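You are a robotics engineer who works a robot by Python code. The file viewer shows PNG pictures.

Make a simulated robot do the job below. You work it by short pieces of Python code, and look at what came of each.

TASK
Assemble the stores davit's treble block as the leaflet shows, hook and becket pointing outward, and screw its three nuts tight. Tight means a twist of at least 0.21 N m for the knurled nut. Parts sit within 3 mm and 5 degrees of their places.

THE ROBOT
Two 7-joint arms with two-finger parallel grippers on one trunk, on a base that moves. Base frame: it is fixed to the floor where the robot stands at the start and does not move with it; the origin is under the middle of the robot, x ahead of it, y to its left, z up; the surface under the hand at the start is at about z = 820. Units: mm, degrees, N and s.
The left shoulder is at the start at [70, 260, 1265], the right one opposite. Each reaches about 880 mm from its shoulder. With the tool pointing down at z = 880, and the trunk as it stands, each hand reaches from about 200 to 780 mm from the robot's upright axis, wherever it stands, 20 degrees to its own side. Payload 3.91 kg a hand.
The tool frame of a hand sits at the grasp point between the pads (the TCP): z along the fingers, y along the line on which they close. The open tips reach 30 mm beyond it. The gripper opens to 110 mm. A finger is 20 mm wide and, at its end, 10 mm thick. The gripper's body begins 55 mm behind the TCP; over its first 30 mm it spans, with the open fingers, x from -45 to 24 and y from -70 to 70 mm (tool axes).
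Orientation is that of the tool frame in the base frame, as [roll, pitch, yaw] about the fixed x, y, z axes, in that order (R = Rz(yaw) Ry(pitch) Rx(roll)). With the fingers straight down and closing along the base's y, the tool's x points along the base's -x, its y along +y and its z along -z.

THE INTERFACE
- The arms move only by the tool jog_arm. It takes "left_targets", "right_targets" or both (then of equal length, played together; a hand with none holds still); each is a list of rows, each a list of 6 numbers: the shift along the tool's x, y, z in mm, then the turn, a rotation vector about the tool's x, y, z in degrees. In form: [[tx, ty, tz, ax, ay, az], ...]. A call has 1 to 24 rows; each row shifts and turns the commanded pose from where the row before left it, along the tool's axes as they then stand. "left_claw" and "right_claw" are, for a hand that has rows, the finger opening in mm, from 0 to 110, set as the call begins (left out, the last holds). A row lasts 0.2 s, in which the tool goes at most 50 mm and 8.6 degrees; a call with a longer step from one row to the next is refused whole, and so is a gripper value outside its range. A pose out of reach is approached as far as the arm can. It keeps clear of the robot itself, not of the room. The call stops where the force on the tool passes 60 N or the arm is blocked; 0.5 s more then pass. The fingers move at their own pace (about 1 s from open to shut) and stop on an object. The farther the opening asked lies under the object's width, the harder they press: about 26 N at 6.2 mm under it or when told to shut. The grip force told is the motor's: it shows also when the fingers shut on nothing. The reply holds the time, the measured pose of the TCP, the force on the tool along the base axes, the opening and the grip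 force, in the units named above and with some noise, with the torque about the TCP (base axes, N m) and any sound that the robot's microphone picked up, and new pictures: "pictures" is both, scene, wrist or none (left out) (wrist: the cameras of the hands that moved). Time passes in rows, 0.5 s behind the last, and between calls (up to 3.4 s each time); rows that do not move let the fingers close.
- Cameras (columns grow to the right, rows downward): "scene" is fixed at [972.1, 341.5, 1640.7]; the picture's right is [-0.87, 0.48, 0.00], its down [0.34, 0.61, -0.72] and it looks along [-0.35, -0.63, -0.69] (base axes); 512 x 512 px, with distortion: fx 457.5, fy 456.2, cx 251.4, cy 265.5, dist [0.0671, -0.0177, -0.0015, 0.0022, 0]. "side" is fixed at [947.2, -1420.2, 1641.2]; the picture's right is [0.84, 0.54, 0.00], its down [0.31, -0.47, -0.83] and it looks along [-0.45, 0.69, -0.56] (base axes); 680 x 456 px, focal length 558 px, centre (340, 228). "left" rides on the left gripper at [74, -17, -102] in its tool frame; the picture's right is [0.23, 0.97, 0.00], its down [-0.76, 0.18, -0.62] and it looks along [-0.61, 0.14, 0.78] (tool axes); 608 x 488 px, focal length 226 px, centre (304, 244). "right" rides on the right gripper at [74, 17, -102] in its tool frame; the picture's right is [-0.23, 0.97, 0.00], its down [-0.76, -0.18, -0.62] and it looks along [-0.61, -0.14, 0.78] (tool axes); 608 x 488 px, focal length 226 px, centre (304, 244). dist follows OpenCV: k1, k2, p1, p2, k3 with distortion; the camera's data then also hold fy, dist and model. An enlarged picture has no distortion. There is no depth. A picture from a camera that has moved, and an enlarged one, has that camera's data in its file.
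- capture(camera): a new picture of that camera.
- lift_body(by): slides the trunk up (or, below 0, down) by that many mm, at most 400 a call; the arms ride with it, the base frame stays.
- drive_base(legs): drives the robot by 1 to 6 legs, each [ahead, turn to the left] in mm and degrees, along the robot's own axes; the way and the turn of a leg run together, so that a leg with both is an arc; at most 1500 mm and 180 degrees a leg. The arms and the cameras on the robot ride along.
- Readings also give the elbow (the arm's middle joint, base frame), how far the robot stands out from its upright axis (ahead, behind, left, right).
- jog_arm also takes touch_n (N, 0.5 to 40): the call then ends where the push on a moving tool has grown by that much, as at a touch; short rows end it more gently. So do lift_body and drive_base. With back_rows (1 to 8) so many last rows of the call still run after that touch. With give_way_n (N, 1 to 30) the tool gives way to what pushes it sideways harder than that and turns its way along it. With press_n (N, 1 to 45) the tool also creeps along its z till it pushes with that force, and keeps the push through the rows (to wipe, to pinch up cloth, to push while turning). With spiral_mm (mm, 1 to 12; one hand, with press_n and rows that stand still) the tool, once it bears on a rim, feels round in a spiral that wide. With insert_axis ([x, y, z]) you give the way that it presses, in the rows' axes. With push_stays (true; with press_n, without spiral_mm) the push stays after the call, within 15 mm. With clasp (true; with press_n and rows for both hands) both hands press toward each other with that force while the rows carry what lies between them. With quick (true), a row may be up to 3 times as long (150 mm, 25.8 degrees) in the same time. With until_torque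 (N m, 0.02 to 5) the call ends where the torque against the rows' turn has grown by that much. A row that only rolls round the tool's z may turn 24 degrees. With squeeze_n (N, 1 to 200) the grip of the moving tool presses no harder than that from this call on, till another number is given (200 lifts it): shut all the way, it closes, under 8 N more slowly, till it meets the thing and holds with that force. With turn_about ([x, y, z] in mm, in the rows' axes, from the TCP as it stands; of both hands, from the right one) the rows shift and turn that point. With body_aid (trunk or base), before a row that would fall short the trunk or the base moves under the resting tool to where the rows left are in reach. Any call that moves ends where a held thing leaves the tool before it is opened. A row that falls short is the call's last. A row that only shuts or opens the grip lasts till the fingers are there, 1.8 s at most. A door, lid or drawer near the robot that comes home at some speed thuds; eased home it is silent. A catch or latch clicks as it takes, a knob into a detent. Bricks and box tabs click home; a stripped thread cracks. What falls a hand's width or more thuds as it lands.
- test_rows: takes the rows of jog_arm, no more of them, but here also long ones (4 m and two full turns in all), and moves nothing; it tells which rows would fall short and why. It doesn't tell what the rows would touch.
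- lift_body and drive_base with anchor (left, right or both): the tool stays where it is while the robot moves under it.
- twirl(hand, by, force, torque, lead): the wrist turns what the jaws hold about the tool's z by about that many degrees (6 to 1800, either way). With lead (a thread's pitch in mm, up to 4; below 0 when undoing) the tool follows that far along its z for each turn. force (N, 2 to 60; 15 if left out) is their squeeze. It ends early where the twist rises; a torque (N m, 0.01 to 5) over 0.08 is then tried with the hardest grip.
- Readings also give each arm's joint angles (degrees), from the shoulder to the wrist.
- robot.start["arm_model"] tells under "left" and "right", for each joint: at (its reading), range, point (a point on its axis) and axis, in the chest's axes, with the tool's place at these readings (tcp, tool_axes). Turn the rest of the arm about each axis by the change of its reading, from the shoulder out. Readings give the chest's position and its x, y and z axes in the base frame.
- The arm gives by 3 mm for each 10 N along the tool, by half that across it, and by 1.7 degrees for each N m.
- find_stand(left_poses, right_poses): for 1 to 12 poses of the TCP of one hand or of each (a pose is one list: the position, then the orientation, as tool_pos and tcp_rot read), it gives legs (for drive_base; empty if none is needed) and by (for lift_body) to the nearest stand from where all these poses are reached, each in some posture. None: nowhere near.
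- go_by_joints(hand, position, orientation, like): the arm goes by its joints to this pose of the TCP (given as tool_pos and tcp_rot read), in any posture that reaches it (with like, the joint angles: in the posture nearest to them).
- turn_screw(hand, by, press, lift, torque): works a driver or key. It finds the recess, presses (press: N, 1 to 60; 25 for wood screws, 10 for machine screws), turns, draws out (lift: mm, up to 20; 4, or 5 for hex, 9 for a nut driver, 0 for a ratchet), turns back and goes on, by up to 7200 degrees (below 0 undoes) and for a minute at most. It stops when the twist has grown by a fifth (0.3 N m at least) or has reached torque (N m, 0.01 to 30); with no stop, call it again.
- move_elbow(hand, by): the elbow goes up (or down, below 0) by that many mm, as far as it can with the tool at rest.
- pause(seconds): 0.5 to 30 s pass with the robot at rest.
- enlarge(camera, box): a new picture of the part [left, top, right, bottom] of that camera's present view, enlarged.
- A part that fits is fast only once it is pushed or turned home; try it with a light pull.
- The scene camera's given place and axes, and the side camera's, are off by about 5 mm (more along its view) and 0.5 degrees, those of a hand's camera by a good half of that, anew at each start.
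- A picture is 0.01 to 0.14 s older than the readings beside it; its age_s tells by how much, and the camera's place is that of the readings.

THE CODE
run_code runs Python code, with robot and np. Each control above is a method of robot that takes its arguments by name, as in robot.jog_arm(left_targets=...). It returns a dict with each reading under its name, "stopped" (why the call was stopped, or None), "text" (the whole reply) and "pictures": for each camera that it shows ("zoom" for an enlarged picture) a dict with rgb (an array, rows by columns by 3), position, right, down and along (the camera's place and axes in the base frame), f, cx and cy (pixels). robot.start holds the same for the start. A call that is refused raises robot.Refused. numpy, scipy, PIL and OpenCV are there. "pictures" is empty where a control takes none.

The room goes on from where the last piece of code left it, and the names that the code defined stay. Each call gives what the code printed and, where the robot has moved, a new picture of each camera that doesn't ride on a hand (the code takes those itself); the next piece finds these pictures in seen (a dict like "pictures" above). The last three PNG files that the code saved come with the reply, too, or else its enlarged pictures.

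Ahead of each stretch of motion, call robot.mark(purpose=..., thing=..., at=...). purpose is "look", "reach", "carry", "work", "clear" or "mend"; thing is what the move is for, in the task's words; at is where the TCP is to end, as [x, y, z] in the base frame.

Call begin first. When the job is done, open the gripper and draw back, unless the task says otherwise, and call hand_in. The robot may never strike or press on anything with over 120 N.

Request:
begin()

```text
The code runs in /workdir/runs/start0.
time_s: 0.0
left_tool_pos: [539.0, 45.0, 1152.4]
left_tcp_rot: [-180.0, 0.1, 180.0]
left_wrist_force: [-0.5, 0.5, -1.0]
left_moment: [0.0, -0.02, -0.01]
left_gripper_width: 109.9
left_finger_force: 0.1
left_joint angles: [115.2, 3.6, -101.8, 82.0, -83.6, 26.3, 167.3]
left_elbow: [417.2, 255.1, 1420.1]
right_tool_pos: [407.5, -335.7, 1136.7]
right_tcp_rot: [179.9, 0.1, 179.9]
right_wrist_force: [0.2, -0.3, 0.5]
right_moment: [-0.02, 0.01, 0.01]
right_gripper_width: 109.9
right_finger_force: 0.1
right_joint angles: [-33.0, 138.3, 36.2, 130.1, -57.7, 24.0, 165.8]
right_elbow: [253.2, -499.1, 1495.9]
trunk travel left (down, up): [-775.0, 165.0]
robot x, y, heading: [-2.9, 2.6, -0.1]
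stands out: [586.0, 284.0, 326.0, 579.0]
chest position: [0.4, -0.7, 1265.5]
chest axes: [[1.0, 0.0, -0.0002], [0.0, 1.0, 0.0002], [0.0002, -0.0002, 1.0]]
at 0 s; pictures: scene, side
```

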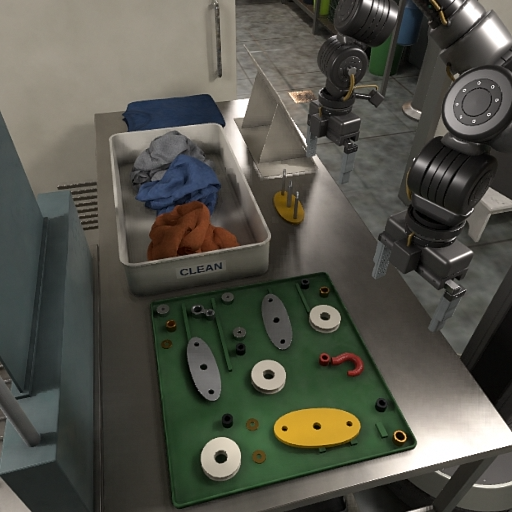

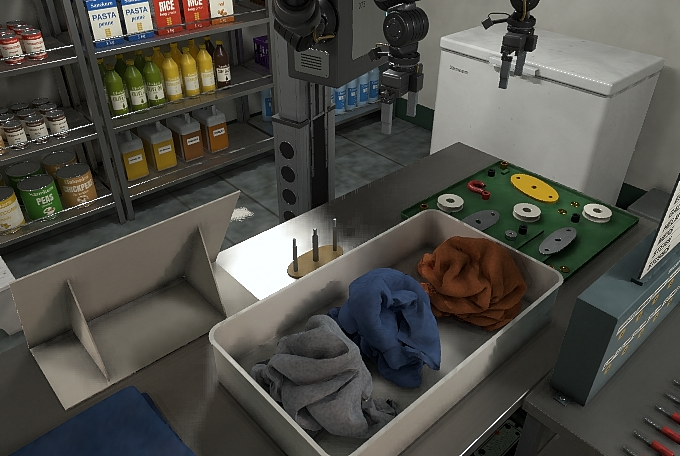

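```python
from PIL import Image
import json
def save(p,name):
    Image.fromarray(np.asarray(p['rgb']).astype(np.uint8)).save(name)
print(robot.start.keys())
print(robot.start['arm_model'])
L=robot.capture(camera='left'); R=robot.capture(camera='right')
print(L.keys(), L['text'])
pl=L['pictures']['left']; pr=R['pictures']['right']
print({k:v for k,v in pl.items() if k!='rgb'})
print({k:v for k,v in pr.items() if k!='rgb'})
save(pl,'l0.png'); save(pr,'r0.png')
```

```text
dict_keys(['stopped', 'text', 'time_s', 'left_tool_pos', 'left_tcp_rot', 'left_wrist_force', 'left_moment', 'left_gripper_width', 'left_finger_force', 'left_joint angles', 'left_elbow', 'right_tool_pos', 'right_tcp_rot', 'right_wrist_force', 'right_moment', 'right_gripper_width', 'right_finger_force', 'right_joint angles', 'right_elbow', 'trunk travel left (down, up)', 'robot x, y, heading', 'stands out', 'chest position', 'chest axes', 'pictures', 'arm_model'])
{'left': {'at': [115.18, 3.57, -101.78, 82.03, -83.65, 26.27, 167.32], 'range': [[-66.0, 170.0], [-23.0, 147.0], [-147.0, 147.0], [2.0, 144.0], [-84.0, 84.0], [-115.0, 115.0], [-172.0, 172.0]], 'point': [[69.8, 188.0, 0.1], [69.8, 260.3, 0.0], [172.3, 267.4, 48.3], [415.9, 253.6, 155.9], [504.8, 37.2, 146.9], [538.3, 44.7, 77.3], [538.3, 44.6, 22.3]], 'axis': [[0.0, -1.0, 0.0002], [-0.4257, 0.0001, 0.9049], [-0.9031, -0.0624, -0.4249], [0.4052, 0.2035, -0.8913], [-0.8747, -0.1972, -0.4427], [-0.2194, 0.9756, -0.0011], [-0.0004, 0.0011, 1.0]], 'slides': [False, False, False, False, False, False, False], 'tcp': [538.3, 44.5, -112.7], 'tool_axes': [[-1.0, 0.0001, -0.0004], [0.0001, 1.0, -0.0011], [0.0004, -0.0011, -1.0]]}, 'right': {'at': [-33.03, 138.26, 36.16, 130.14, -57.74, 24.0, 165.77], 'range': [[-66.0, 170.0], [-23.0, 147.0], [-147.0, 147.0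], [2.0, 144.0], [-84.0, 84.0], [-115.0, 115.0], [-172.0, 172.0]], 'point': [[69.8, -187.6, 0.1], [69.8, -260.0, 0.1], [115.9, -335.5, 71.2], [251.3, -498.2, 233.5], [376.0, -327.5, 132.9], [406.6, -335.3, 62.1], [406.6, -335.3, 7.1]], 'axis': [[0.0, -1.0, 0.0002], [-0.8385, 0.0001, 0.5449], [0.4066, -0.6656, 0.6258], [-0.2019, 0.6026, 0.7721], [0.8852, -0.2251, 0.4071], [0.2466, 0.9691, -0.0004], [0.0002, -0.0005, -1.0]], 'slides': [False, False, False, False, False, False, False], 'tcp': [406.6, -335.4, -127.9], 'tool_axes': [[-1.0, 0.0009, -0.0002], [0.0009, 1.0, -0.0005], [0.0002, -0.0005, -1.0]]}}
dict_keys(['stopped', 'text', 'taken', 'pictures']) taken
{'position': array([ 466.2,   27.5, 1256.2]), 'right': array([-2.275e-01,  9.738e-01,  5.000e-04]), 'down': array([0.7613, 0.1775, 0.6237]), 'along': array([ 0.6072,  0.1423, -0.7816]), 'f': 226.4, 'cx': 304.0, 'cy': 244.0, 'age_s': 0.014}
{'position': array([ 332.5, -318.6, 1238. ]), 'right': array([ 0.228 ,  0.9736, -0.    ]), 'down': array([ 0.7615, -0.1783,  0.6231]), 'along': array([ 0.6068, -0.1421, -0.7821]), 'f': 226.4, 'cx': 304.0, 'cy': 244.0, 'age_s': 0.03}
at 0 s; pictures: l0.png, r0.png
```

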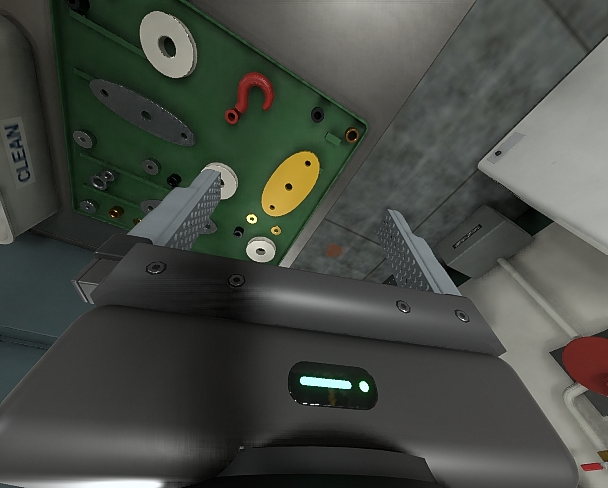

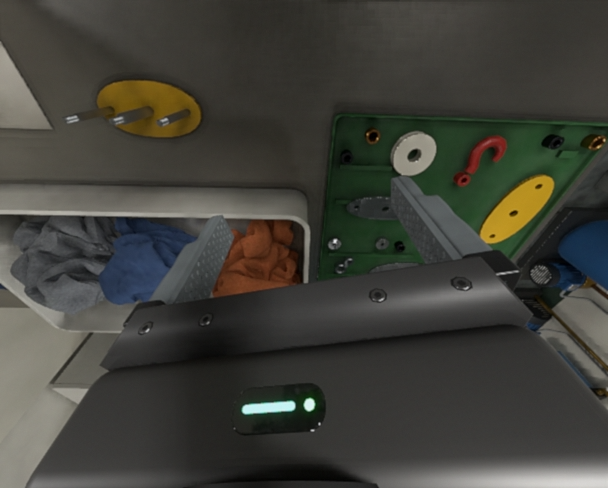

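```python
def zoom(cam,box,name=None):
    z=robot.enlarge(camera=cam,box=box)
    p=z['pictures']['zoom']
    if name: save(p,name)
    return p
z1=zoom('scene',[140,260,420,512],'z1.png')
print({k:v for k,v in z1.items() if k!='rgb'}, z1['rgb'].shape)
z2=zoom('scene',[210,40,360,240],'z2.png')
z3=zoom('side',[560,150,680,330],'z3.png')
print({k:v for k,v in robot.start['pictures']['scene'].items() if k!='rgb'})
print({k:v for k,v in robot.start['pictures']['side'].items() if k!='rgb'})
```

```text
{'position': array([ 972.1,  341.5, 1640.7]), 'right': array([-0.8748,  0.4845,  0.    ]), 'down': array([ 0.3363,  0.6072, -0.7198]), 'along': array([-0.3488, -0.6297, -0.6942]), 'f': 842.9, 'cx': 204.7, 'cy': 36.7, 'age_s': 0.072} (512, 512, 3)
{'position': array([ 972.1,  341.5, 1640.7]), 'right': array([-0.8748,  0.4845,  0.    ]), 'down': array([ 0.3363,  0.6072, -0.7198]), 'along': array([-0.3488, -0.6297, -0.6942]), 'f': 457.5, 'cx': 251.4, 'cy': 265.5, 'fy': 456.2, 'dist': array([ 0.0671, -0.0177, -0.0015,  0.0022,  0.    ]), 'model': 'radial', 'age_s': 0.072}
{'position': array([  947.2, -1420.2,  1641.2]), 'right': array([0.8392, 0.5438, 0.    ]), 'down': array([ 0.3066, -0.4732, -0.8258]), 'along': array([-0.4491,  0.6931, -0.5639]), 'f': 557.9, 'cx': 340.0, 'cy': 228.0, 'age_s': 0.062}
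at 0 s; pictures: z1.png, z2.png, z3.png
```

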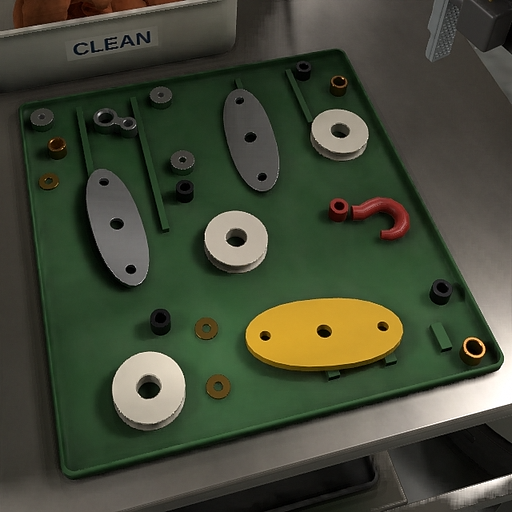

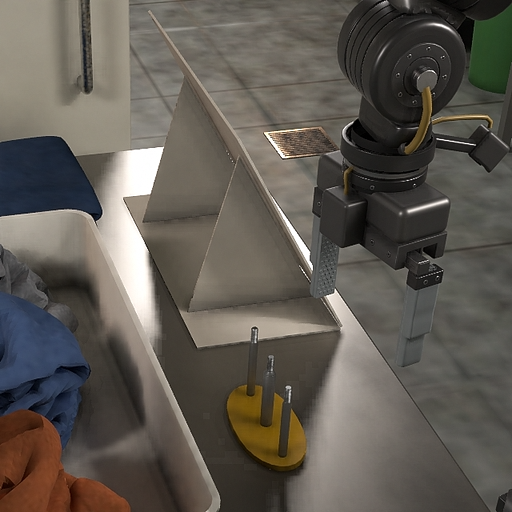

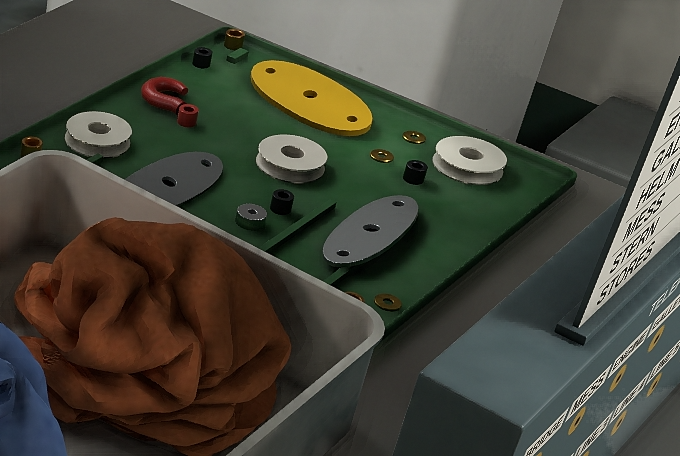

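```python
import cv2
from scipy.spatial.transform import Rotation as Rot
np.set_printoptions(precision=1,suppress=True,linewidth=160)
def ray(p,u,v):
    if 'dist' in p and p['dist'] is not None:
        K=np.array([[p['f'],0,p['cx']],[0,p.get('fy',p['f']),p['cy']],[0,0,1]])
        x,y=cv2.undistortPoints(np.array([[[u,v]]],float),K,np.array(p['dist'],float))[0,0]
    else:
        x=(u-p['cx'])/p['f']; y=(v-p['cy'])/p['f']
    d=np.array(p['along'])+x*np.array(p['right'])+y*np.array(p['down'])
    return np.array(p['position'],float),d/np.linalg.norm(d)
def onz(p,u,v,z):
    o,d=ray(p,u,v); return o+d*(z-o[2])/d[2]
def proj(p,X):
    X=np.asarray(X,float)-np.array(p['position'])
    x=X@np.array(p['right']);y=X@np.array(p['down']);z=X@np.array(p['along'])
    x=x/z;y=y/z
    if 'dist' in p and p['dist'] is not None:
        k1,k2,p1,p2,k3=p['dist']; r2=x*x+y*y; c=1+k1*r2+k2*r2*r2+k3*r2**3
        x,y=x*c+2*p1*x*y+p2*(r2+2*x*x), y*c+p1*(r2+2*y*y)+2*p2*x*y
    return np.stack([p['cx']+p['f']*x,p['cy']+p.get('fy',p['f'])*y],-1)
def tri(obs):
    A=np.zeros((3,3));b=np.zeros(3)
    rs=[ray(*o) for o in obs]
    for o,d in rs:
        M=np.eye(3)-np.outer(d,d);A+=M;b+=M@o
    X=np.linalg.solve(A,b)
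    return X,[np.linalg.norm(np.cross(X-o,d)) for o,d in rs]
S=robot.start['pictures']['scene']; D=robot.start['pictures']['side']
print('stand base',[onz(z2,*q,822) for q in [(124,198),(196,347),(342,328)]])
print('stand top corners', tri([(z2,150,12),(D,11,283)]), tri([(z2,238,155),(D,240,191)]))
print('cheek',onz(z2,267,424,828),onz(z2,251,393,828),onz(z2,284,455,828))
print('stud tips', tri([(z2,271,358),(D,315,229)]),tri([(z2,254,328),(D,294,239)]),tri([(z2,289,388),(D,334,219)]))
print('tray',[onz(z1,*q,826) for q in [(19,104),(340,49),(503,365),(66,478)]])
print('sheave', tri([(z1,236,237),(z3,292,151)]),tri([(z1,149,386),(z3,470,153)]),tri([(z1,340,131),(z3,99,128)]))
print('basket',[onz(S,*q,900) for q in [(110,135),(222,124),(270,240),(123,268)]])
```

```text
stand base [array([  226.3, -1143.5,   822. ]), array([ 331.6, -746.4,  822. ]), array([ 148.1, -694.4,  822. ])]
stand top corners (array([  174.5, -1142.9,  1084.5]), [np.float64(8.970708214686777), np.float64(8.970708214686812)]) (array([ 279.5, -735.5, 1074.4]), [np.float64(14.222935514055145), np.float64(14.222935514055292)])
cheek [ 344.4 -562.5  828. ] [ 328.4 -622.8  828. ] [ 358.5 -505.3  828. ]
stud tips (array([ 334.2, -569.8,  916.1]), [np.float64(7.965403229020569), np.float64(7.965403229020598)]) (array([ 319.1, -629. ,  917.2]), [np.float64(8.28946251242583), np.float64(8.289462512425779)]) (array([ 348.2, -512.2,  916.5]), [np.float64(8.068298067641752), np.float64(8.068298067641804)])
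tray [array([ 832. , -404.1,  826. ]), array([ 412.2, -286.3,  826. ]), array([531.2, 156.1, 826. ]), array([950.2,  43.7, 826. ])]
sheave (array([687. , -92.4, 839.4]), [np.float64(5.690459677167507), np.float64(5.690459677167685)]) (array([844.5,   9.7, 838.2]), [np.float64(4.8980065777870525), np.float64(4.898006577787196)]) (array([ 497.7, -161.3,  838.9]), [np.float64(6.113056166459479), np.float64(6.113056166459427)])
basket [array([  706.3, -1092.3,   900. ]), array([ 351. , -986.9,  900. ]), array([ 515.5, -387.8,  900. ]), array([ 863.7, -466.7,  900. ])]
at 0 s; pictures: none, as the robot has not moved
```

```python
za=zoom('scene',[145,280,265,400],'za.png')
zb=zoom('scene',[340,300,512,512],'zb.png')
zc=zoom('right',[50,50,220,170],'zc.png')
print('table edge',[onz(S,*q,820) for q in [(511,433),(360,215),(300,490),(310,155),(96,114),(99,400)]])
```

```text
table edge [array([359.3, 216.5, 820. ]), array([ 182. , -435.4,  820. ]), array([754.5, 117.8, 820. ]), array([ 120. , -783.6,  820. ]), array([  676.3, -1432.3,   820. ]), array([1006.9, -214. ,  820. ])]
at 0 s; pictures: za.png, zb.png, zc.png
```

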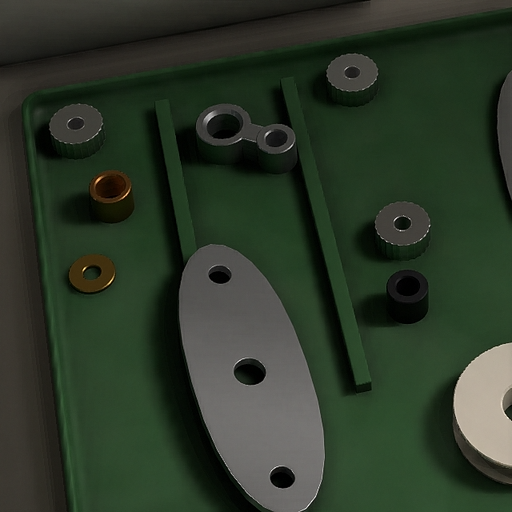

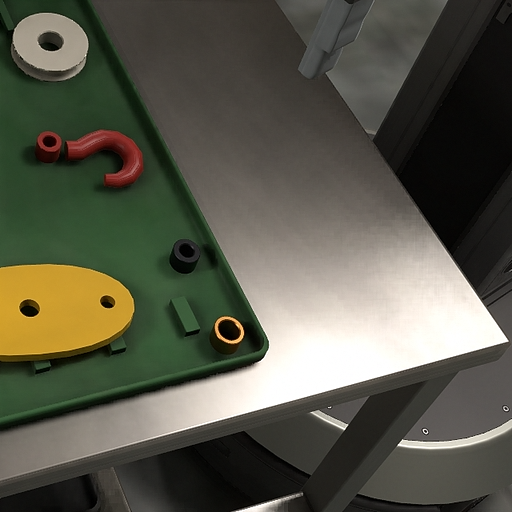

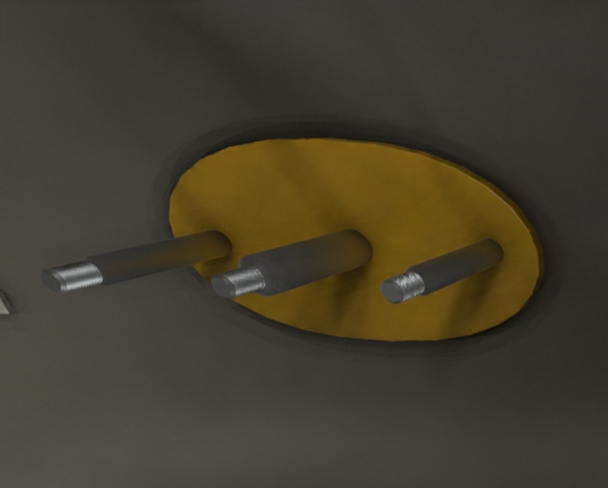

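```python
AM=robot.start['arm_model']
def fk(h,q,full=False):
    m=AM[h]; R=np.eye(3); t=np.zeros(3); pts=[];axs=[]
    for i in range(7):
        a=np.array(m['axis'][i]);a=a/np.linalg.norm(a);p=np.array(m['point'][i])
        pts.append(R@p+t);axs.append(R@a)
        Ri=Rot.from_rotvec(a*np.radians(q[i]-m['at'][i])).as_matrix()
        t=t+R@(p-Ri@p); R=R@Ri
    P=R@np.array(m['tcp'])+t; Rt=R@np.array(m['tool_axes']).T
    return (P,Rt,np.array(pts),np.array(axs)) if full else (P,Rt)
from scipy.optimize import least_squares
def ik(h,P,Rt,q0,w=0.02,margin=3):
    rg=np.array(AM[h]['range']); lo=rg[:,0]+margin; hi=rg[:,1]-margin
    q0=np.clip(q0,lo+.01,hi-.01)
    def f(q):
        p,r=fk(h,q); return np.r_[p-P,np.degrees(Rot.from_matrix(r@Rt.T).as_rotvec())*3,w*(q-q0)]
    s=least_squares(f,q0,bounds=(lo,hi),max_nfev=60)
    e=f(s.x); return s.x,np.linalg.norm(e[:6])
def Rdown(az):  # fingers down, tool -x (the way the hand camera looks) along azimuth az
    return Rot.from_euler('z',az,degrees=True).as_matrix()@np.diag([-1.,1,-1])
parts_px={'sheaveA':(340,131,842),'sheaveB':(236,237,842),'sheaveC':(149,386,842),'bushA':(339,81,840),'bushB':(474,347,840),'bushC':(57,144,840),
'spA':(304,66,840),'spB':(442,287,840),'spC':(184,186,840),'spD':(160,317,840),'hook':(339,205,840),'becket':(116,119,840),
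'plateA':(250,137,835),'plateB':(117,224,835),'cheek':(324,331,840),'washA':(206,328,826),'washB':(218,386,826),'washC':(49,181,826),
'nutA':(161,93,835),'nutB':(182,158,835),'nutC':(42,116,835)}
PP={k:onz(z1,*v) for k,v in parts_px.items()}
th=np.radians(-13.8); U=np.array([np.cos(th),np.sin(th),0]);V=np.array([-np.sin(th),np.cos(th),0])
for k,v in PP.items(): print(k,v,round(v@U),round(v@V))
for h in ['left','right']:
    P,Rt,pts,axs=fk(h,AM[h]['at'],True); print(pts)
    for q in ([0,0,0,2,0,0,0],[90,0,0,2,0,0,0],[0,90,0,2,0,0,0],[0,0,0,90,0,0,0]):
        P,Rt,pts,axs=fk(h,q,True); print(q,P,pts[3],pts[5],Rt[:,0],Rt[:,2])
print(robot.find_stand(left_poses=[list(PP[k][:2])+[860,180,0,180] for k in ['sheaveC','nutC','bushB','spA']]+[[340,-565,900,180,0,76]]))
```

```text
sheaveA [ 506.5 -157.5  842. ] 529 -32
sheaveB [693.9 -90.  842. ] 695 78
sheaveC [850.1  11.5 842. ] 823 214
bushA [ 457.5 -227.9  840. ] 499 -112
bushB [551.  131.7 840. ] 504 259
bushC [ 816.5 -307.9  840. ] 866 -104
spA [ 482.1 -272.5  840. ] 533 -150
spB [535.4  65.5 840. ] 504 191
spC [ 711.2 -178.9  840. ] 733 -4
spD [808.6 -47.4 840. ] 797 147
hook [569.8 -70.6 840. ] 570 67
becket [ 737.6 -309.3  840. ] 790 -124
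plateA [ 604.5 -207.5  835. ] 637 -57
plateB [ 799.4 -172.8  835. ] 818 23
cheek [671.3  45.9 840. ] 641 205
washA [770.  -20.6 826. ] 753 164
washB [788.8  37.4 826. ] 757 225
washC [ 842.9 -271.7  826. ] 883 -63
nutA [ 667.1 -325.2  835. ] 725 -157
nutB [ 692.5 -219.4  835. ] 725 -48
nutC [ 815.3 -362.9  835. ] 878 -158
[[ 69.8 188.    0.1]
 [ 69.8 260.3   0. ]
 [172.3 267.4  48.3]
 [415.9 253.6 155.9]
 [504.8  37.2 146.9]
 [538.3  44.7  77.3]
 [538.3  44.6  22.3]]
[0, 0, 0, 2, 0, 0, 0] [  87.5  260.2 -878.7] [ 100.9  260.2 -378.3] [  80.8  260.1 -688.8] [-1. -0. -0.] [ 0. -0. -1.]
[90, 0, 0, 2, 0, 0, 0] [948.6 260.4  17.8] [448.1 260.3  31.2] [758.7 260.3  11.1] [ 0. -0. -1.] [1. 0. 0.]
[0, 90, 0, 2, 0, 0, 0] [  87.3 1139.1    0. ] [100.9 638.7   0.1] [ 80.7 949.2  -0.1] [-1.  0. -0.] [ 0.  1. -0.]
[0, 0, 0, 90, 0, 0, 0] [ 600.6  260.3 -409.2] [ 100.9  260.2 -378.3] [ 410.6  260.2 -409.2] [ 0. -0. -1.] [1. 0. 0.]
[[  69.8 -187.6    0.1]
 [  69.8 -260.     0.1]
 [ 115.9 -335.5   71.2]
 [ 251.3 -498.2  233.5]
 [ 376.  -327.5  132.9]
 [ 406.6 -335.3   62.1]
 [ 406.6 -335.3    7.1]]
[0, 0, 0, 2, 0, 0, 0] [  87.4 -260.3 -878.7] [ 100.9 -260.1 -378.3] [  80.7 -260.2 -688.8] [-1.  0. -0.] [ 0. -0. -1.]
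[90, 0, 0, 2, 0, 0, 0] [ 948.6 -260.1   17.7] [ 448.2 -260.    31.2] [ 758.7 -260.    11. ] [ 0. -0. -1.] [ 1. -0.  0.]
[0, 90, 0, 2, 0, 0, 0] [   87.2 -1138.8     0.4] [ 100.8 -638.4    0.2] [  80.6 -948.9    0.3] [-1. -0. -0.] [ 0. -1.  0.]
[0, 0, 0, 90, 0, 0, 0] [ 600.4 -260.2 -409.3] [ 100.9 -260.1 -378.3] [ 410.4 -260.1 -409.3] [ 0. -0. -1.] [ 1. -0.  0.]
{'stopped': None, 'text': 'legs: [[0.0, -45.0], [212.1, 0.0], [0.0, -15.0]]\nby: 0.0', 'legs': [[0.0, -45.0], [212.1, 0.0], [0.0, -15.0]], 'by': 0.0, 'pictures': {}}
at 0 s; pictures: scene, side
```

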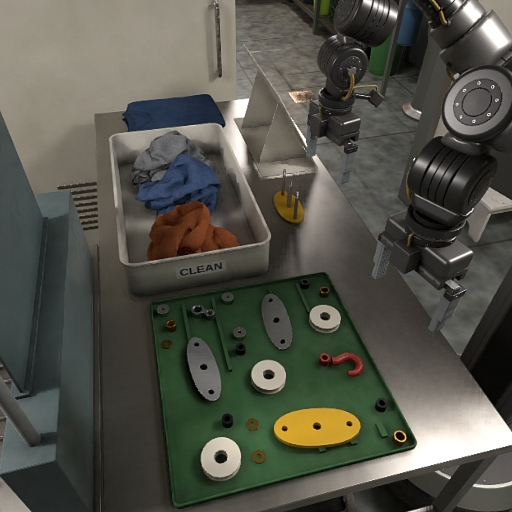

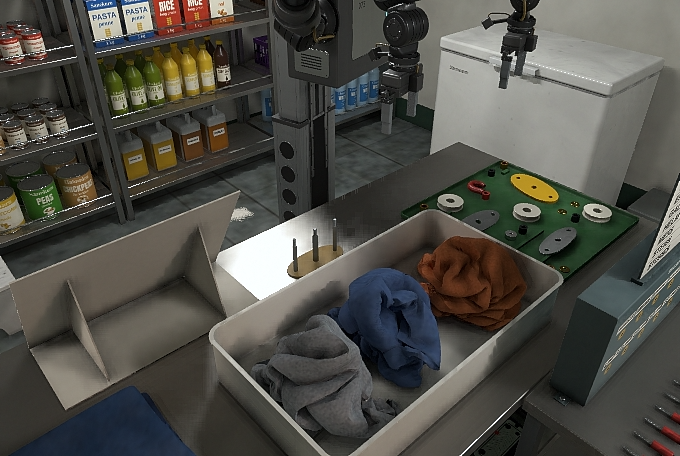

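```python
P,Rt,pts,axs=fk('left',[0,0,0,0,0,0,0],True); print(pts); print(np.round(axs,2)*100)
rng=np.random.default_rng(0)
def Rz(a): return Rot.from_euler('z',a,degrees=True).as_matrix()
def ikall(h,P,Rt,n=8,seeds=None):
    rg=np.array(AM[h]['range']); out=[]
    for i in range(n):
        q0=rg[:,0]+(rg[:,1]-rg[:,0])*(0.15+0.7*rng.random(7)) if (seeds is None or i>=len(seeds)) else np.array(seeds[i],float)
        q,e=ik(h,P,Rt,q0,w=0.002)
        if e<1.5: out.append(q)
    return out
def best(h,P,Rt,n=6):
    rg=np.array(AM[h]['range']);mid=rg.mean(1);half=(rg[:,1]-rg[:,0])/2
    res=[]
    for q in ikall(h,P,Rt,n):
        def f(q):
            p,r=fk(h,q); x=(q-mid)/half
            return np.r_[p-P,np.degrees(Rot.from_matrix(r@Rt.T).as_rotvec())*3,1.5*x**3]
        s=least_squares(f,q,bounds=(rg[:,0],rg[:,1]),max_nfev=30)
        res.append((np.min(np.minimum(s.x-rg[:,0],rg[:,1]-s.x)),s.x))
    if not res: return None
    return max(res,key=lambda r:r[0])
import time
t0=time.time()
for (bx,by,hd,cz) in [(0,0,-78,1265),(0,0,-78,1140)]:
    print('stand',bx,by,hd,cz)
    for k in ['sheaveA','bushB','nutC','sheaveC','block']:
        X=np.array([340,-565,880.]) if k=='block' else PP[k]+[0,0,15]
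        Pc=Rz(-hd)@(X-[bx,by,cz])
        for az in [-104,76]:
            b=best('left',Pc,Rz(-hd)@Rdown(az),4)
            print(k,az,None if b is None else (round(b[0]),b[1],fk('left',b[1],True)[2][3]))
print(time.time()-t0)
```

```text
[[  69.8  188.     0.1]
 [  69.7  260.3    0.1]
 [  69.8  260.3 -113.4]
 [ 100.9  260.2 -378.3]
 [  69.9  260.2 -610.3]
 [  70.   260.1 -687.9]
 [  70.   260.1 -742.9]]
[[   0. -100.    0.]
 [ 100.   -0.    0.]
 [  -0.    0.  100.]
 [   0. -100.    0.]
 [ 100.    0.    0.]
 [   0. -100.    0.]
 [  -0.    0.  100.]]
stand 0 0 -78 1265
sheaveA -104 (14, array([ 51.4,  83.5, -86.1, 129.6, -64.7, -24.4, 104.4]), array([128.7, 632.7, -44.1]))
sheaveA 76 (14, array([ 51.4,  83.5, -86.1, 129.6, -64.6, -24.4, -75.7]), array([128.5, 632.8, -44. ]))
bushB -104 (21, array([127.8,  75.6, 104.6, 122.8,  39.9, -17. ,  54.8]), array([125.6, 634.3,  33.5]))
bushB 76 (22, array([ 101.2,   72.4,  121.3,  122.4,   51.3,  -18. , -123.5]), array([160. , 629.1,   1.5]))
nutC -104 (22, array([ 50.4,  38.3,  26.9,  24.2,  -1.9, -84.1, -69.7]), array([ 309.4,  505.8, -162.4]))
nutC 76 (21, array([ 51.7,  37.4,  26.7,  23.1,   8.6, -83.5, 100.7]), array([ 316.3,  501. , -159.3]))
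sheaveC -104 (47, array([  4.5,  93.2, -63. ,  58.1, -36.9,  29.8,  45.2]), array([ 84.4, 639.6,  -5.1]))
sheaveC 76 (41, array([ -12.9,   94.5,  -50.4,   59.3,  -31.6,   31.3, -130.5]), array([ 90.4, 639.4,   1.1]))
block -104 (18, array([  87.5,   15.8, -115.1,   62.5,  -65.7,    9.4,  113.2]), array([440.5, 336.6, -29.5]))
block 76 (20, array([  88.3,   15.6, -117.3,   63.1,  -64.2,   10.6,  -65.7]), array([441. , 335.4, -25.3]))
stand 0 0 -78 1140
sheaveA -104 None
sheaveA 76 None
bushB -104 (10, array([  23.4,  133.4, -113. ,  134.2,   -6.1,   -4.8,   48.8]), array([-36.5, 554.8, 214.9]))
bushB 76 None
nutC -104 None
nutC 76 None
sheaveC -104 (36, array([ 14.5, 107.4, -64.7,  68.2, -47.6,  32.7,  42.8]), array([ 60.9, 629.7,  87.2]))
sheaveC 76 (34, array([125.4,  61.3, 105.3,  67.5,  50. ,  31.8, -74.2]), array([201. , 606.7,  83.2]))
block -104 (17, array([ 104.5,   16.8, -122.3,   73.4,  -66.7,   21.1,  121. ]), array([431.9, 344.8,  76.8]))
block 76 (19, array([ 105.2,   16.5, -124. ,   73.9,  -65.2,   22. ,  -58.2]), array([431.4, 343.3,  80.6]))
18.591532468795776
at 0 s; pictures: none, as the robot has not moved
```

```python
za=zoom('scene',[230,430,512,512],'za.png')
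zb=zoom('side',[230,0,420,250],'zb.png')
zc=zoom('side',[430,330,680,456],'zc.png')
```

```text
at 0 s; pictures: za.png, zb.png, zc.png
```

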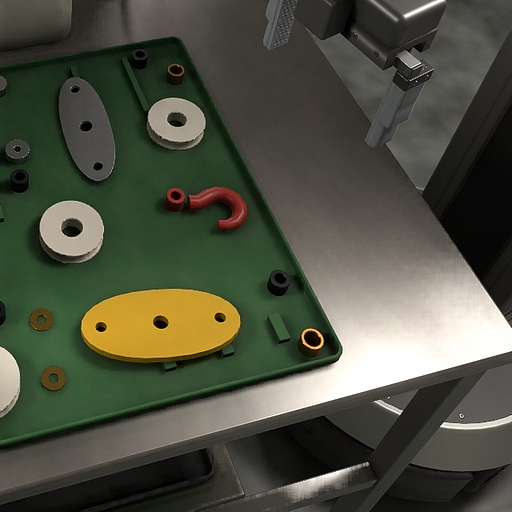

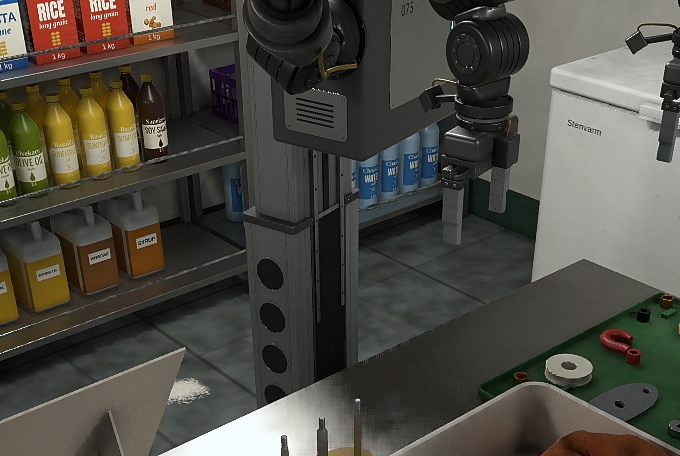

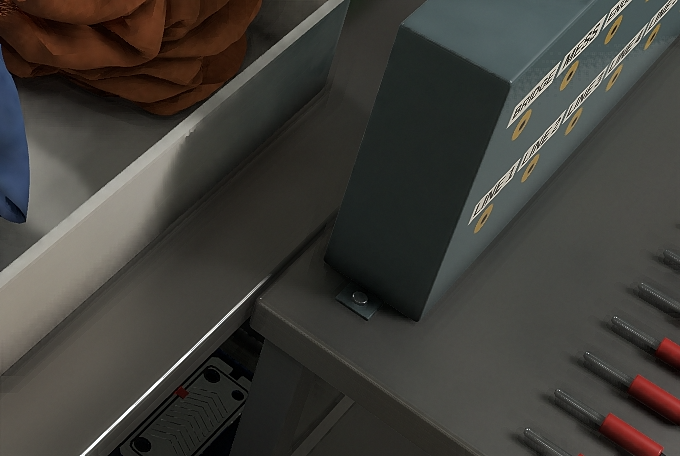

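```python
def uv(X): X=np.asarray(X); return np.array([X@U,X@V,X[2]])
print('corner',uv(onz(za,511,357,820)))
for z in [150,200,250,300,350,400]:
    print(z,'bar/leg',uv(onz(za,370,465,z)),'bar left',uv(onz(za,245,497,z)),'shelf edge',uv(onz(za,226,447,z)),'base rim',[np.round(np.hypot(*onz(za,*q,z)[:2])) for q in [(330,414),(370,440),(440,460),(490,455)]])
for z in [760,790]: print('leg top',uv(onz(za,445,385,z)),uv(onz(za,480,377,z)))
# column & chest from side cam
for q in [(248,300),(300,300),(355,300)]:
    o,d=ray(zb,*q); print([ (o+d*(y-o[1])/d[1]) for y in (-80,0,80)])
for q in [(275,135),(360,158),(440,115)]:
    o,d=ray(zb,*q); print('chest',[ (o+d*(y-o[1])/d[1]) for y in (-180,0,180)])
```

```text
corner [314.5 320.4 820. ]
150 bar/leg [207.6 217.8 150. ] bar left [426.1 208.3 150. ] shelf edge [423.9 130.1 150. ] base rim [np.float64(263.0), np.float64(261.0), np.float64(258.0), np.float64(256.0)]
200 bar/leg [229.6 229.4 200. ] bar left [440.7 220.2 200. ] shelf edge [438.6 144.6 200. ] base rim [np.float64(289.0), np.float64(287.0), np.float64(278.0), np.float64(269.0)]
250 bar/leg [251.6 241.  250. ] bar left [455.4 232.2 250. ] shelf edge [453.4 159.1 250. ] base rim [np.float64(314.0), np.float64(312.0), np.float64(300.0), np.float64(284.0)]
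300 bar/leg [273.5 252.6 300. ] bar left [470.  244.1 300. ] shelf edge [468.1 173.7 300. ] base rim [np.float64(340.0), np.float64(337.0), np.float64(322.0), np.float64(302.0)]
350 bar/leg [295.5 264.2 350. ] bar left [484.6 256.  350. ] shelf edge [482.8 188.2 350. ] base rim [np.float64(366.0), np.float64(363.0), np.float64(345.0), np.float64(322.0)]
400 bar/leg [317.5 275.8 400. ] bar left [499.3 267.9 400. ] shelf edge [497.5 202.7 400. ] base rim [np.float64(391.0), np.float64(388.0), np.float64(369.0), np.float64(343.0)]
leg top [359.5 310.4 760. ] [319.4 312.6 760. ]
leg top [376.7 319.  790. ] [337.9 321.1 790. ]
[array([-195.4,  -80. ,  719.5]), array([-263.6,    0. ,  664.5]), array([-331.8,   80. ,  609.5])]
[array([-69.9, -80. , 755.5]), array([-130.7,    0. ,  702.6]), array([-191.4,   80. ,  649.8])]
[array([ 52.5, -80. , 790.7]), array([ -0.9,   0. , 739.9]), array([-54.3,  80. , 689.1])]
chest [array([ -29.7, -180. , 1103.1]), array([-171.4,    0. , 1025. ]), array([-313.2,  180. ,  946.9])]
chest [array([ 130.3, -180. , 1097.6]), array([  11.8,    0. , 1018.7]), array([-106.8,  180. ,  939.8])]
chest [array([ 264.5, -180. , 1186.3]), array([ 165.4,    0. , 1120.3]), array([  66.4,  180. , 1054.3])]
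at 0 s; pictures: none, as the robot has not moved
```

```python
_A={h:(np.array(AM[h]['axis'])/np.linalg.norm(AM[h]['axis'],axis=1)[:,None],np.array(AM[h]['point']),np.array(AM[h]['at']),np.array(AM[h]['range'])) for h in AM}
_K={h:[np.array([[0,-a[2],a[1]],[a[2],0,-a[0]],[-a[1],a[0],0]]) for a in _A[h][0]] for h in AM}
_K2={h:[k@k for k in _K[h]] for h in AM}
def fk(h,q,full=False):
    ax,pt,at,_=_A[h]; R=np.eye(3); t=np.zeros(3); pts=np.zeros((7,3));axs=np.zeros((7,3))
    d=np.radians(np.asarray(q)-at); s=np.sin(d); c=1-np.cos(d); I=np.eye(3)
    for i in range(7):
        pts[i]=R@pt[i]+t;axs[i]=R@ax[i]
        R=R@(I+s[i]*_K[h][i]+c[i]*_K2[h][i]); t=pts[i]-R@pt[i]
    P=R@np.array(AM[h]['tcp'])+t; Rt=R@np.array(AM[h]['tool_axes']).T
    return (P,Rt,pts,axs) if full else (P,Rt)
def ikf(h,P,Rt,q,it=60,cen=0.0):
    rg=_A[h][3]; q=np.array(q,float); mid=rg.mean(1); half=(rg[:,1]-rg[:,0])/2
    for k in range(it):
        p,r,pts,axs=fk(h,q,True)
        e=np.r_[P-p,200*cv2.Rodrigues(Rt@r.T)[0][:,0]]
        J=np.vstack([np.cross(axs,p-pts).T,200*axs.T])
        Ji=J.T@np.linalg.inv(J@J.T+25*np.eye(6))
        dq=np.degrees(Ji@e)
        if cen and k<it-8:
            g=-((q-mid)/half)**7*half; g[6]=0; dq+=(np.eye(7)-Ji@J)@g*cen
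        m=np.abs(dq).max()
        if m>15: dq*=15/m
        q+=dq; q[6]=(q[6]+180)%360-180; q[:6]=np.clip(q[:6],rg[:6,0],rg[:6,1])
    p,r=fk(h,q)
    return q,np.linalg.norm(np.r_[P-p,200*cv2.Rodrigues(Rt@r.T)[0][:,0]])
def marg(h,q): rg=_A[h][3]; return np.min(np.minimum(q-rg[:,0],rg[:,1]-q)[:6])
qs=np.array([90,20,-100,80,-60,10,0.])
def evalstand(u0,v0,hr,cz,show=False):
    B=u0*U+v0*V+[0,0,cz]; hd=-13.8+hr; out={}
    for k in ['block','blockhi','spA','sheaveA','bushB','spB','cheek','sheaveC','washC','nutC']:
        X={'block':np.array([340,-565,865.]),'blockhi':np.array([340,-565,980.])}.get(k)
        if X is None: X=PP[k]+[0,0,15]
        q,e=ikf('left',Rz(-hd)@(X-B),Rz(-hd)@Rdown(76),qs,50,0.15)
        out[k]=marg('left',q) if e<2 else -e
        if show: print(k,q,round(e,1))
    return out
t0=time.time()
for u0,v0,hr in [(0,0,-60),(0,-130,-55),(60,-150,-40),(100,-200,-30),(100,-150,-30),(140,-200,-20),(140,-150,-20),(140,-150,-30),(140,-220,-30),(180,-150,-10)]:
    for cz in (1265,1200,1330):
        o=evalstand(u0,v0,hr,cz); print((u0,v0,hr,cz),round(min(o.values())),{k:round(v) for k,v in o.items()})
print(time.time()-t0)
```

```text
(0, 0, -60, 1265) -105 {'block': 13, 'blockhi': 11, 'spA': 14, 'sheaveA': 16, 'bushB': 18, 'spB': 14, 'cheek': 38, 'sheaveC': 29, 'washC': -8, 'nutC': -105}
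(0, 0, -60, 1200) -80 {'block': 12, 'blockhi': 10, 'spA': 10, 'sheaveA': 7, 'bushB': 13, 'spB': 6, 'cheek': 32, 'sheaveC': 15, 'washC': 4, 'nutC': -80}
(0, 0, -60, 1330) -103 {'block': 15, 'blockhi': 12, 'spA': 19, 'sheaveA': 26, 'bushB': 28, 'spB': 22, 'cheek': 45, 'sheaveC': 39, 'washC': -50, 'nutC': -103}
(0, -130, -55, 1265) -8 {'block': 14, 'blockhi': 13, 'spA': 15, 'sheaveA': 14, 'bushB': 11, 'spB': 19, 'cheek': 35, 'sheaveC': 21, 'washC': 6, 'nutC': -8}
(0, -130, -55, 1200) 4 {'block': 14, 'blockhi': 12, 'spA': 8, 'sheaveA': 6, 'bushB': 11, 'spB': 16, 'cheek': 30, 'sheaveC': 14, 'washC': 12, 'nutC': 4}
(0, -130, -55, 1330) -65 {'block': 16, 'blockhi': 14, 'spA': 23, 'sheaveA': 23, 'bushB': 6, 'spB': 33, 'cheek': 49, 'sheaveC': 15, 'washC': -49, 'nutC': -65}
(60, -150, -40, 1265) 10 {'block': 14, 'blockhi': 15, 'spA': 13, 'sheaveA': 10, 'bushB': 25, 'spB': 17, 'cheek': 37, 'sheaveC': 19, 'washC': 19, 'nutC': 10}
(60, -150, -40, 1200) 1 {'block': 14, 'blockhi': 15, 'spA': 10, 'sheaveA': 1, 'bushB': 18, 'spB': 9, 'cheek': 23, 'sheaveC': 10, 'washC': 10, 'nutC': 13}
(60, -150, -40, 1330) -52 {'block': 14, 'blockhi': 14, 'spA': 16, 'sheaveA': 20, 'bushB': 33, 'spB': 25, 'cheek': 48, 'sheaveC': 27, 'washC': 4, 'nutC': -52}
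(100, -200, -30, 1265) 8 {'block': 13, 'blockhi': 14, 'spA': 12, 'sheaveA': 8, 'bushB': 26, 'spB': 17, 'cheek': 29, 'sheaveC': 17, 'washC': 15, 'nutC': 18}
(100, -200, -30, 1200) -9 {'block': 14, 'blockhi': 15, 'spA': 7, 'sheaveA': -9, 'bushB': 19, 'spB': 10, 'cheek': 16, 'sheaveC': 10, 'washC': 11, 'nutC': 10}
(100, -200, -30, 1330) 1 {'block': 13, 'blockhi': 14, 'spA': 15, 'sheaveA': 18, 'bushB': 34, 'spB': 26, 'cheek': 40, 'sheaveC': 24, 'washC': 13, 'nutC': 1}
(100, -150, -30, 1265) 6 {'block': 6, 'blockhi': 7, 'spA': 13, 'sheaveA': 10, 'bushB': 19, 'spB': 12, 'cheek': 25, 'sheaveC': 17, 'washC': 17, 'nutC': 6}
(100, -150, -30, 1200) 1 {'block': 7, 'blockhi': 8, 'spA': 12, 'sheaveA': 1, 'bushB': 12, 'spB': 4, 'cheek': 12, 'sheaveC': 10, 'washC': 10, 'nutC': 14}
(100, -150, -30, 1330) -83 {'block': 5, 'blockhi': 7, 'spA': 14, 'sheaveA': 16, 'bushB': 28, 'spB': 21, 'cheek': 35, 'sheaveC': 23, 'washC': 4, 'nutC': -83}
(140, -200, -20, 1265) -3 {'block': -3, 'blockhi': 0, 'spA': 13, 'sheaveA': 8, 'bushB': 21, 'spB': 13, 'cheek': 20, 'sheaveC': 16, 'washC': 14, 'nutC': 18}
(140, -200, -20, 1200) -8 {'block': 0, 'blockhi': 1, 'spA': 10, 'sheaveA': -8, 'bushB': 14, 'spB': 5, 'cheek': 9, 'sheaveC': 10, 'washC': 11, 'nutC': 10}
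(140, -200, -20, 1330) -42 {'block': -3, 'blockhi': -2, 'spA': 14, 'sheaveA': 14, 'bushB': 30, 'spB': 23, 'cheek': 30, 'sheaveC': 21, 'washC': 9, 'nutC': -42}
(140, -150, -20, 1265) -89 {'block': -89, 'blockhi': -69, 'spA': 13, 'sheaveA': 11, 'bushB': 15, 'spB': 9, 'cheek': 18, 'sheaveC': 15, 'washC': 19, 'nutC': -19}
(140, -150, -20, 1200) -76 {'block': -76, 'blockhi': -61, 'spA': 14, 'sheaveA': 2, 'bushB': 7, 'spB': -5, 'cheek': 8, 'sheaveC': 10, 'washC': 10, 'nutC': 12}
(140, -150, -20, 1330) -137 {'block': -109, 'blockhi': -79, 'spA': 14, 'sheaveA': 13, 'bushB': 24, 'spB': 19, 'cheek': 26, 'sheaveC': 21, 'washC': -16, 'nutC': -137}
(140, -150, -30, 1265) 3 {'block': 4, 'blockhi': 5, 'spA': 12, 'sheaveA': 3, 'bushB': 15, 'spB': 7, 'cheek': 28, 'sheaveC': 18, 'washC': 15, 'nutC': 14}
(140, -150, -30, 1200) -45 {'block': 4, 'blockhi': 5, 'spA': 7, 'sheaveA': -45, 'bushB': 7, 'spB': -14, 'cheek': 16, 'sheaveC': 9, 'washC': 12, 'nutC': 11}
(140, -150, -30, 1330) 3 {'block': 3, 'blockhi': 4, 'spA': 13, 'sheaveA': 14, 'bushB': 23, 'spB': 17, 'cheek': 36, 'sheaveC': 26, 'washC': 19, 'nutC': 18}
(140, -220, -30, 1265) 1 {'block': 13, 'blockhi': 13, 'spA': 7, 'sheaveA': 1, 'bushB': 24, 'spB': 15, 'cheek': 35, 'sheaveC': 19, 'washC': 16, 'nutC': 15}
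(140, -220, -30, 1200) -63 {'block': 13, 'blockhi': 14, 'spA': -12, 'sheaveA': -63, 'bushB': 18, 'spB': 8, 'cheek': 23, 'sheaveC': 9, 'washC': 12, 'nutC': 11}
(140, -220, -30, 1330) 12 {'block': 12, 'blockhi': 13, 'spA': 13, 'sheaveA': 13, 'bushB': 32, 'spB': 24, 'cheek': 43, 'sheaveC': 27, 'washC': 21, 'nutC': 18}
(180, -150, -10, 1265) -206 {'block': -206, 'blockhi': -180, 'spA': 14, 'sheaveA': 12, 'bushB': 13, 'spB': 7, 'cheek': 15, 'sheaveC': 15, 'washC': 13, 'nutC': -83}
(180, -150, -10, 1200) -191 {'block': -191, 'blockhi': -166, 'spA': 15, 'sheaveA': 4, 'bushB': 4, 'spB': -19, 'cheek': 9, 'sheaveC': 11, 'washC': 10, 'nutC': 0}
(180, -150, -10, 1330) -225 {'block': -225, 'blockhi': -194, 'spA': 13, 'sheaveA': 13, 'bushB': 23, 'spB': 18, 'cheek': 21, 'sheaveC': 19, 'washC': -74, 'nutC': -180}
5.233775854110718
at 0 s; pictures: none, as the robot has not moved
```

```python
res=[]
for u0 in (70,100,130):
  for v0 in (-170,-220,-270):
    for hr in (-28,-36,-44):
      for cz in (1265,1310):
        o=evalstand(u0,v0,hr,cz); res.append((round(min(o.values())),(u0,v0,hr,cz),{k:round(v) for k,v in o.items()}))
res.sort(key=lambda r:-r[0])
for r in res[:12]: print(r)
u0,v0,hr,cz=res[0][1]
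evalstand(u0,v0,hr,cz,True)
```

```text
(14, (100, -270, -28, 1310), {'block': 14, 'blockhi': 16, 'spA': 14, 'sheaveA': 17, 'bushB': 41, 'spB': 31, 'cheek': 39, 'sheaveC': 16, 'washC': 17, 'nutC': 17})
(13, (70, -170, -44, 1310), {'block': 15, 'blockhi': 15, 'spA': 15, 'sheaveA': 13, 'bushB': 33, 'spB': 24, 'cheek': 44, 'sheaveC': 31, 'washC': 21, 'nutC': 20})
(13, (100, -170, -36, 1310), {'block': 13, 'blockhi': 15, 'spA': 14, 'sheaveA': 13, 'bushB': 28, 'spB': 20, 'cheek': 41, 'sheaveC': 25, 'washC': 19, 'nutC': 19})
(12, (100, -220, -36, 1310), {'block': 14, 'blockhi': 15, 'spA': 14, 'sheaveA': 12, 'bushB': 35, 'spB': 25, 'cheek': 46, 'sheaveC': 26, 'washC': 20, 'nutC': 18})
(12, (130, -220, -28, 1310), {'block': 12, 'blockhi': 12, 'spA': 13, 'sheaveA': 12, 'bushB': 30, 'spB': 22, 'cheek': 39, 'sheaveC': 23, 'washC': 18, 'nutC': 17})
(12, (130, -270, -28, 1310), {'block': 13, 'blockhi': 16, 'spA': 13, 'sheaveA': 12, 'bushB': 38, 'spB': 28, 'cheek': 44, 'sheaveC': 23, 'washC': 19, 'nutC': 17})
(11, (70, -270, -36, 1265), {'block': 15, 'blockhi': 16, 'spA': 11, 'sheaveA': 11, 'bushB': 24, 'spB': 30, 'cheek': 41, 'sheaveC': 15, 'washC': 20, 'nutC': 16})
(11, (70, -270, -36, 1310), {'block': 14, 'blockhi': 15, 'spA': 17, 'sheaveA': 18, 'bushB': 34, 'spB': 35, 'cheek': 52, 'sheaveC': 11, 'washC': 15, 'nutC': 17})
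(10, (70, -220, -36, 1265), {'block': 14, 'blockhi': 16, 'spA': 12, 'sheaveA': 10, 'bushB': 29, 'spB': 23, 'cheek': 37, 'sheaveC': 18, 'washC': 19, 'nutC': 19})
(10, (100, -270, -36, 1310), {'block': 14, 'blockhi': 16, 'spA': 14, 'sheaveA': 14, 'bushB': 10, 'spB': 32, 'cheek': 49, 'sheaveC': 22, 'washC': 20, 'nutC': 18})
(10, (130, -270, -36, 1310), {'block': 14, 'blockhi': 16, 'spA': 10, 'sheaveA': 10, 'bushB': 12, 'spB': 29, 'cheek': 47, 'sheaveC': 31, 'washC': 21, 'nutC': 19})
(9, (70, -170, -36, 1265), {'block': 14, 'blockhi': 15, 'spA': 13, 'sheaveA': 10, 'bushB': 25, 'spB': 17, 'cheek': 33, 'sheaveC': 18, 'washC': 19, 'nutC': 9})
block [  76.8   -2.5 -110.5   90.9  -70.3  -13.4  -58.8] 0.0
blockhi [  95.2   -2.8 -110.8  104.4  -68.4   -0.1  -46. ] 0.0
spA [  66.1   50.6 -105.2  125.1  -69.7  -31.4  -81.4] 0.0
sheaveA [  51.    72.6  -92.5  127.5  -62.7  -32.3 -105.1] 0.0
bushB [  26.7  101.3 -101.   103.   -15.9   -2.5 -153.7] 0.0
spB [  29.1   99.3  -96.5  112.8  -23.3  -12.9 -147.9] 0.0
cheek [  45.7   89.9  -91.1   89.2  -44.6    0.5 -152.7] 0.0
sheaveC [  65.8   53.9 -124.6   18.3  -49.7   42.4 -166.9] 0.0
washC [  72.3   29.2 -129.3   18.9  -53.    36.4 -144.3] 0.0
nutC [  74.5   21.1 -129.5   19.5  -55.8   34.4 -137.6] 0.0
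at 0 s; pictures: none, as the robot has not moved
```

```python
print('shelf posts at floor',onz(D,130,228,0),onz(D,0,290,0))
print('scene things',onz(S,415,112,0),onz(S,490,215,0),onz(S,490,215,400),onz(S,380,70,0), onz(S,440,200,0))
print('freezer',onz(D,432,150,0),onz(D,440,45,850),onz(D,620,100,850))
za=zoom('scene',[360,40,512,260],'za.png')
```

```text
shelf posts at floor [-1279.2     1.3     0. ] [-1371.8  -646.5     0. ]
scene things [-1785.6 -2032.4     0. ] [-1243.1  -850.6     0. ] [-703. -560.  400.] [-2091.9 -2807.6     0. ] [-1109.3 -1095.      0. ]
freezer [-346.8 1686.7    0. ] [-130.8 1133.5  850. ] [739.6 850.5 850. ]
at 0 s; pictures: za.png
```

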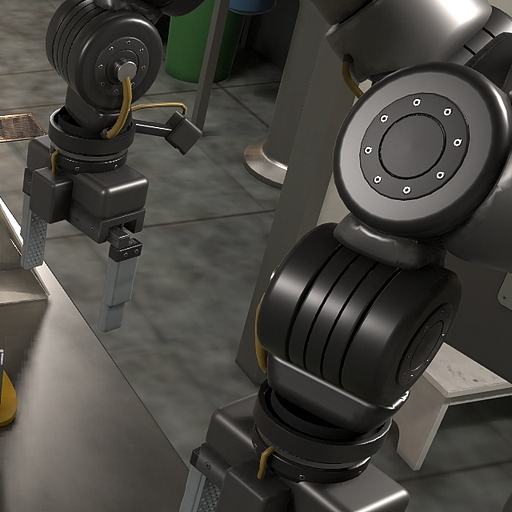

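```python
LOG=[]
def brief(r,hs=('left','right')):
    s=f"t={r['time_s']} stop={r['stopped']} base={r['robot x, y, heading']} chest={r['chest position']}"
    for h in hs:
        s+=f"\n {h}: pos={r[h+'_tool_pos']} rot={r[h+'_tcp_rot']} F={r[h+'_wrist_force']} M={r[h+'_moment']} w={r[h+'_gripper_width']} g={r[h+'_finger_force']} q={r[h+'_joint angles']}"
    print(s)
def cap(h,name=None):
    p=robot.capture(camera=h)['pictures'][h]
    if name: save(p,name)
    return p
robot.mark(purpose='reach',thing='working stand at the block and the parts tray',at=[425,-602,1192])
r=robot.lift_body(by=40); brief(r)
r=robot.drive_base(legs=[[0,-80]]); brief(r); print(r['text'])
last=r
pl1=cap('left','l1.png'); pr1=cap('right','r1.png')
```

```text
t=1.2 stop=None base=[-2.9, 2.6, -0.1] chest=[0.5, 0.9, 1305.6]
 left: pos=[538.1, 44.8, 1192.1] rot=[-180.0, 0.1, 180.0] F=[0.0, -0.9, 0.0] M=[0.02, 0.03, 0.01] w=109.9 g=0.0 q=[115.2, 3.6, -101.7, 82.1, -83.7, 26.2, 167.4]
 right: pos=[407.8, -335.2, 1175.3] rot=[179.9, 0.0, 179.9] F=[0.0, -0.8, -0.3] M=[0.0, 0.01, 0.0] w=109.9 g=0.1 q=[-33.1, 138.2, 36.2, 130.2, -57.8, 24.0, 165.8]
t=5.2 stop=None base=[1.6, -3.3, -79.9] chest=[0.5, 0.7, 1305.6]
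 left: pos=[139.2, -523.2, 1191.4] rot=[-179.9, 0.0, 100.2] F=[-0.3, 0.1, 0.5] M=[0.02, 0.0, 0.0] w=109.9 g=0.1 q=[115.1, 3.6, -101.7, 82.1, -83.7, 26.2, 167.4]
 right: pos=[-257.1, -460.9, 1175.7] rot=[180.0, -0.1, 100.1] F=[0.4, -0.3, -0.6] M=[0.0, 0.02, 0.01] w=109.9 g=0.1 q=[-33.1, 138.3, 36.2, 130.1, -57.8, 24.0, 165.7]
time_s: 5.2
left_tool_pos: [139.2, -523.2, 1191.4]
left_tcp_rot: [-179.9, 0.0, 100.2]
left_wrist_force: [-0.3, 0.1, 0.5]
left_moment: [0.02, 0.0, 0.0]
left_gripper_width: 109.9
left_finger_force: 0.1
left_joint angles: [115.1, 3.6, -101.7, 82.1, -83.7, 26.2, 167.4]
left_elbow: [322.2, -363.3, 1457.2]
right_tool_pos: [-257.1, -460.9, 1175.7]
right_tcp_rot: [180.0, -0.1, 100.1]
right_wrist_force: [0.4, -0.3, -0.6]
right_moment: [0.0, 0.02, 0.01]
right_gripper_width: 109.9
right_finger_force: 0.1
right_joint angles: [-33.1, 138.3, 36.2, 130.1, -57.8, 24.0, 165.7]
right_elbow: [-444.3, -337.1, 1538.9]
trunk travel left (down, up): [-815.0, 125.0]
robot x, y, heading: [1.6, -3.3, -79.9]
stands out: [586.0, 284.0, 327.0, 578.0]
chest position: [0.5, 0.7, 1305.6]
chest axes: [[0.1765, -0.9843, -0.0005], [0.9843, 0.1765, -0.0004], [0.0005, -0.0004, 1.0]]
at 5 s; pictures: scene, side, l1.png, r1.png
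```

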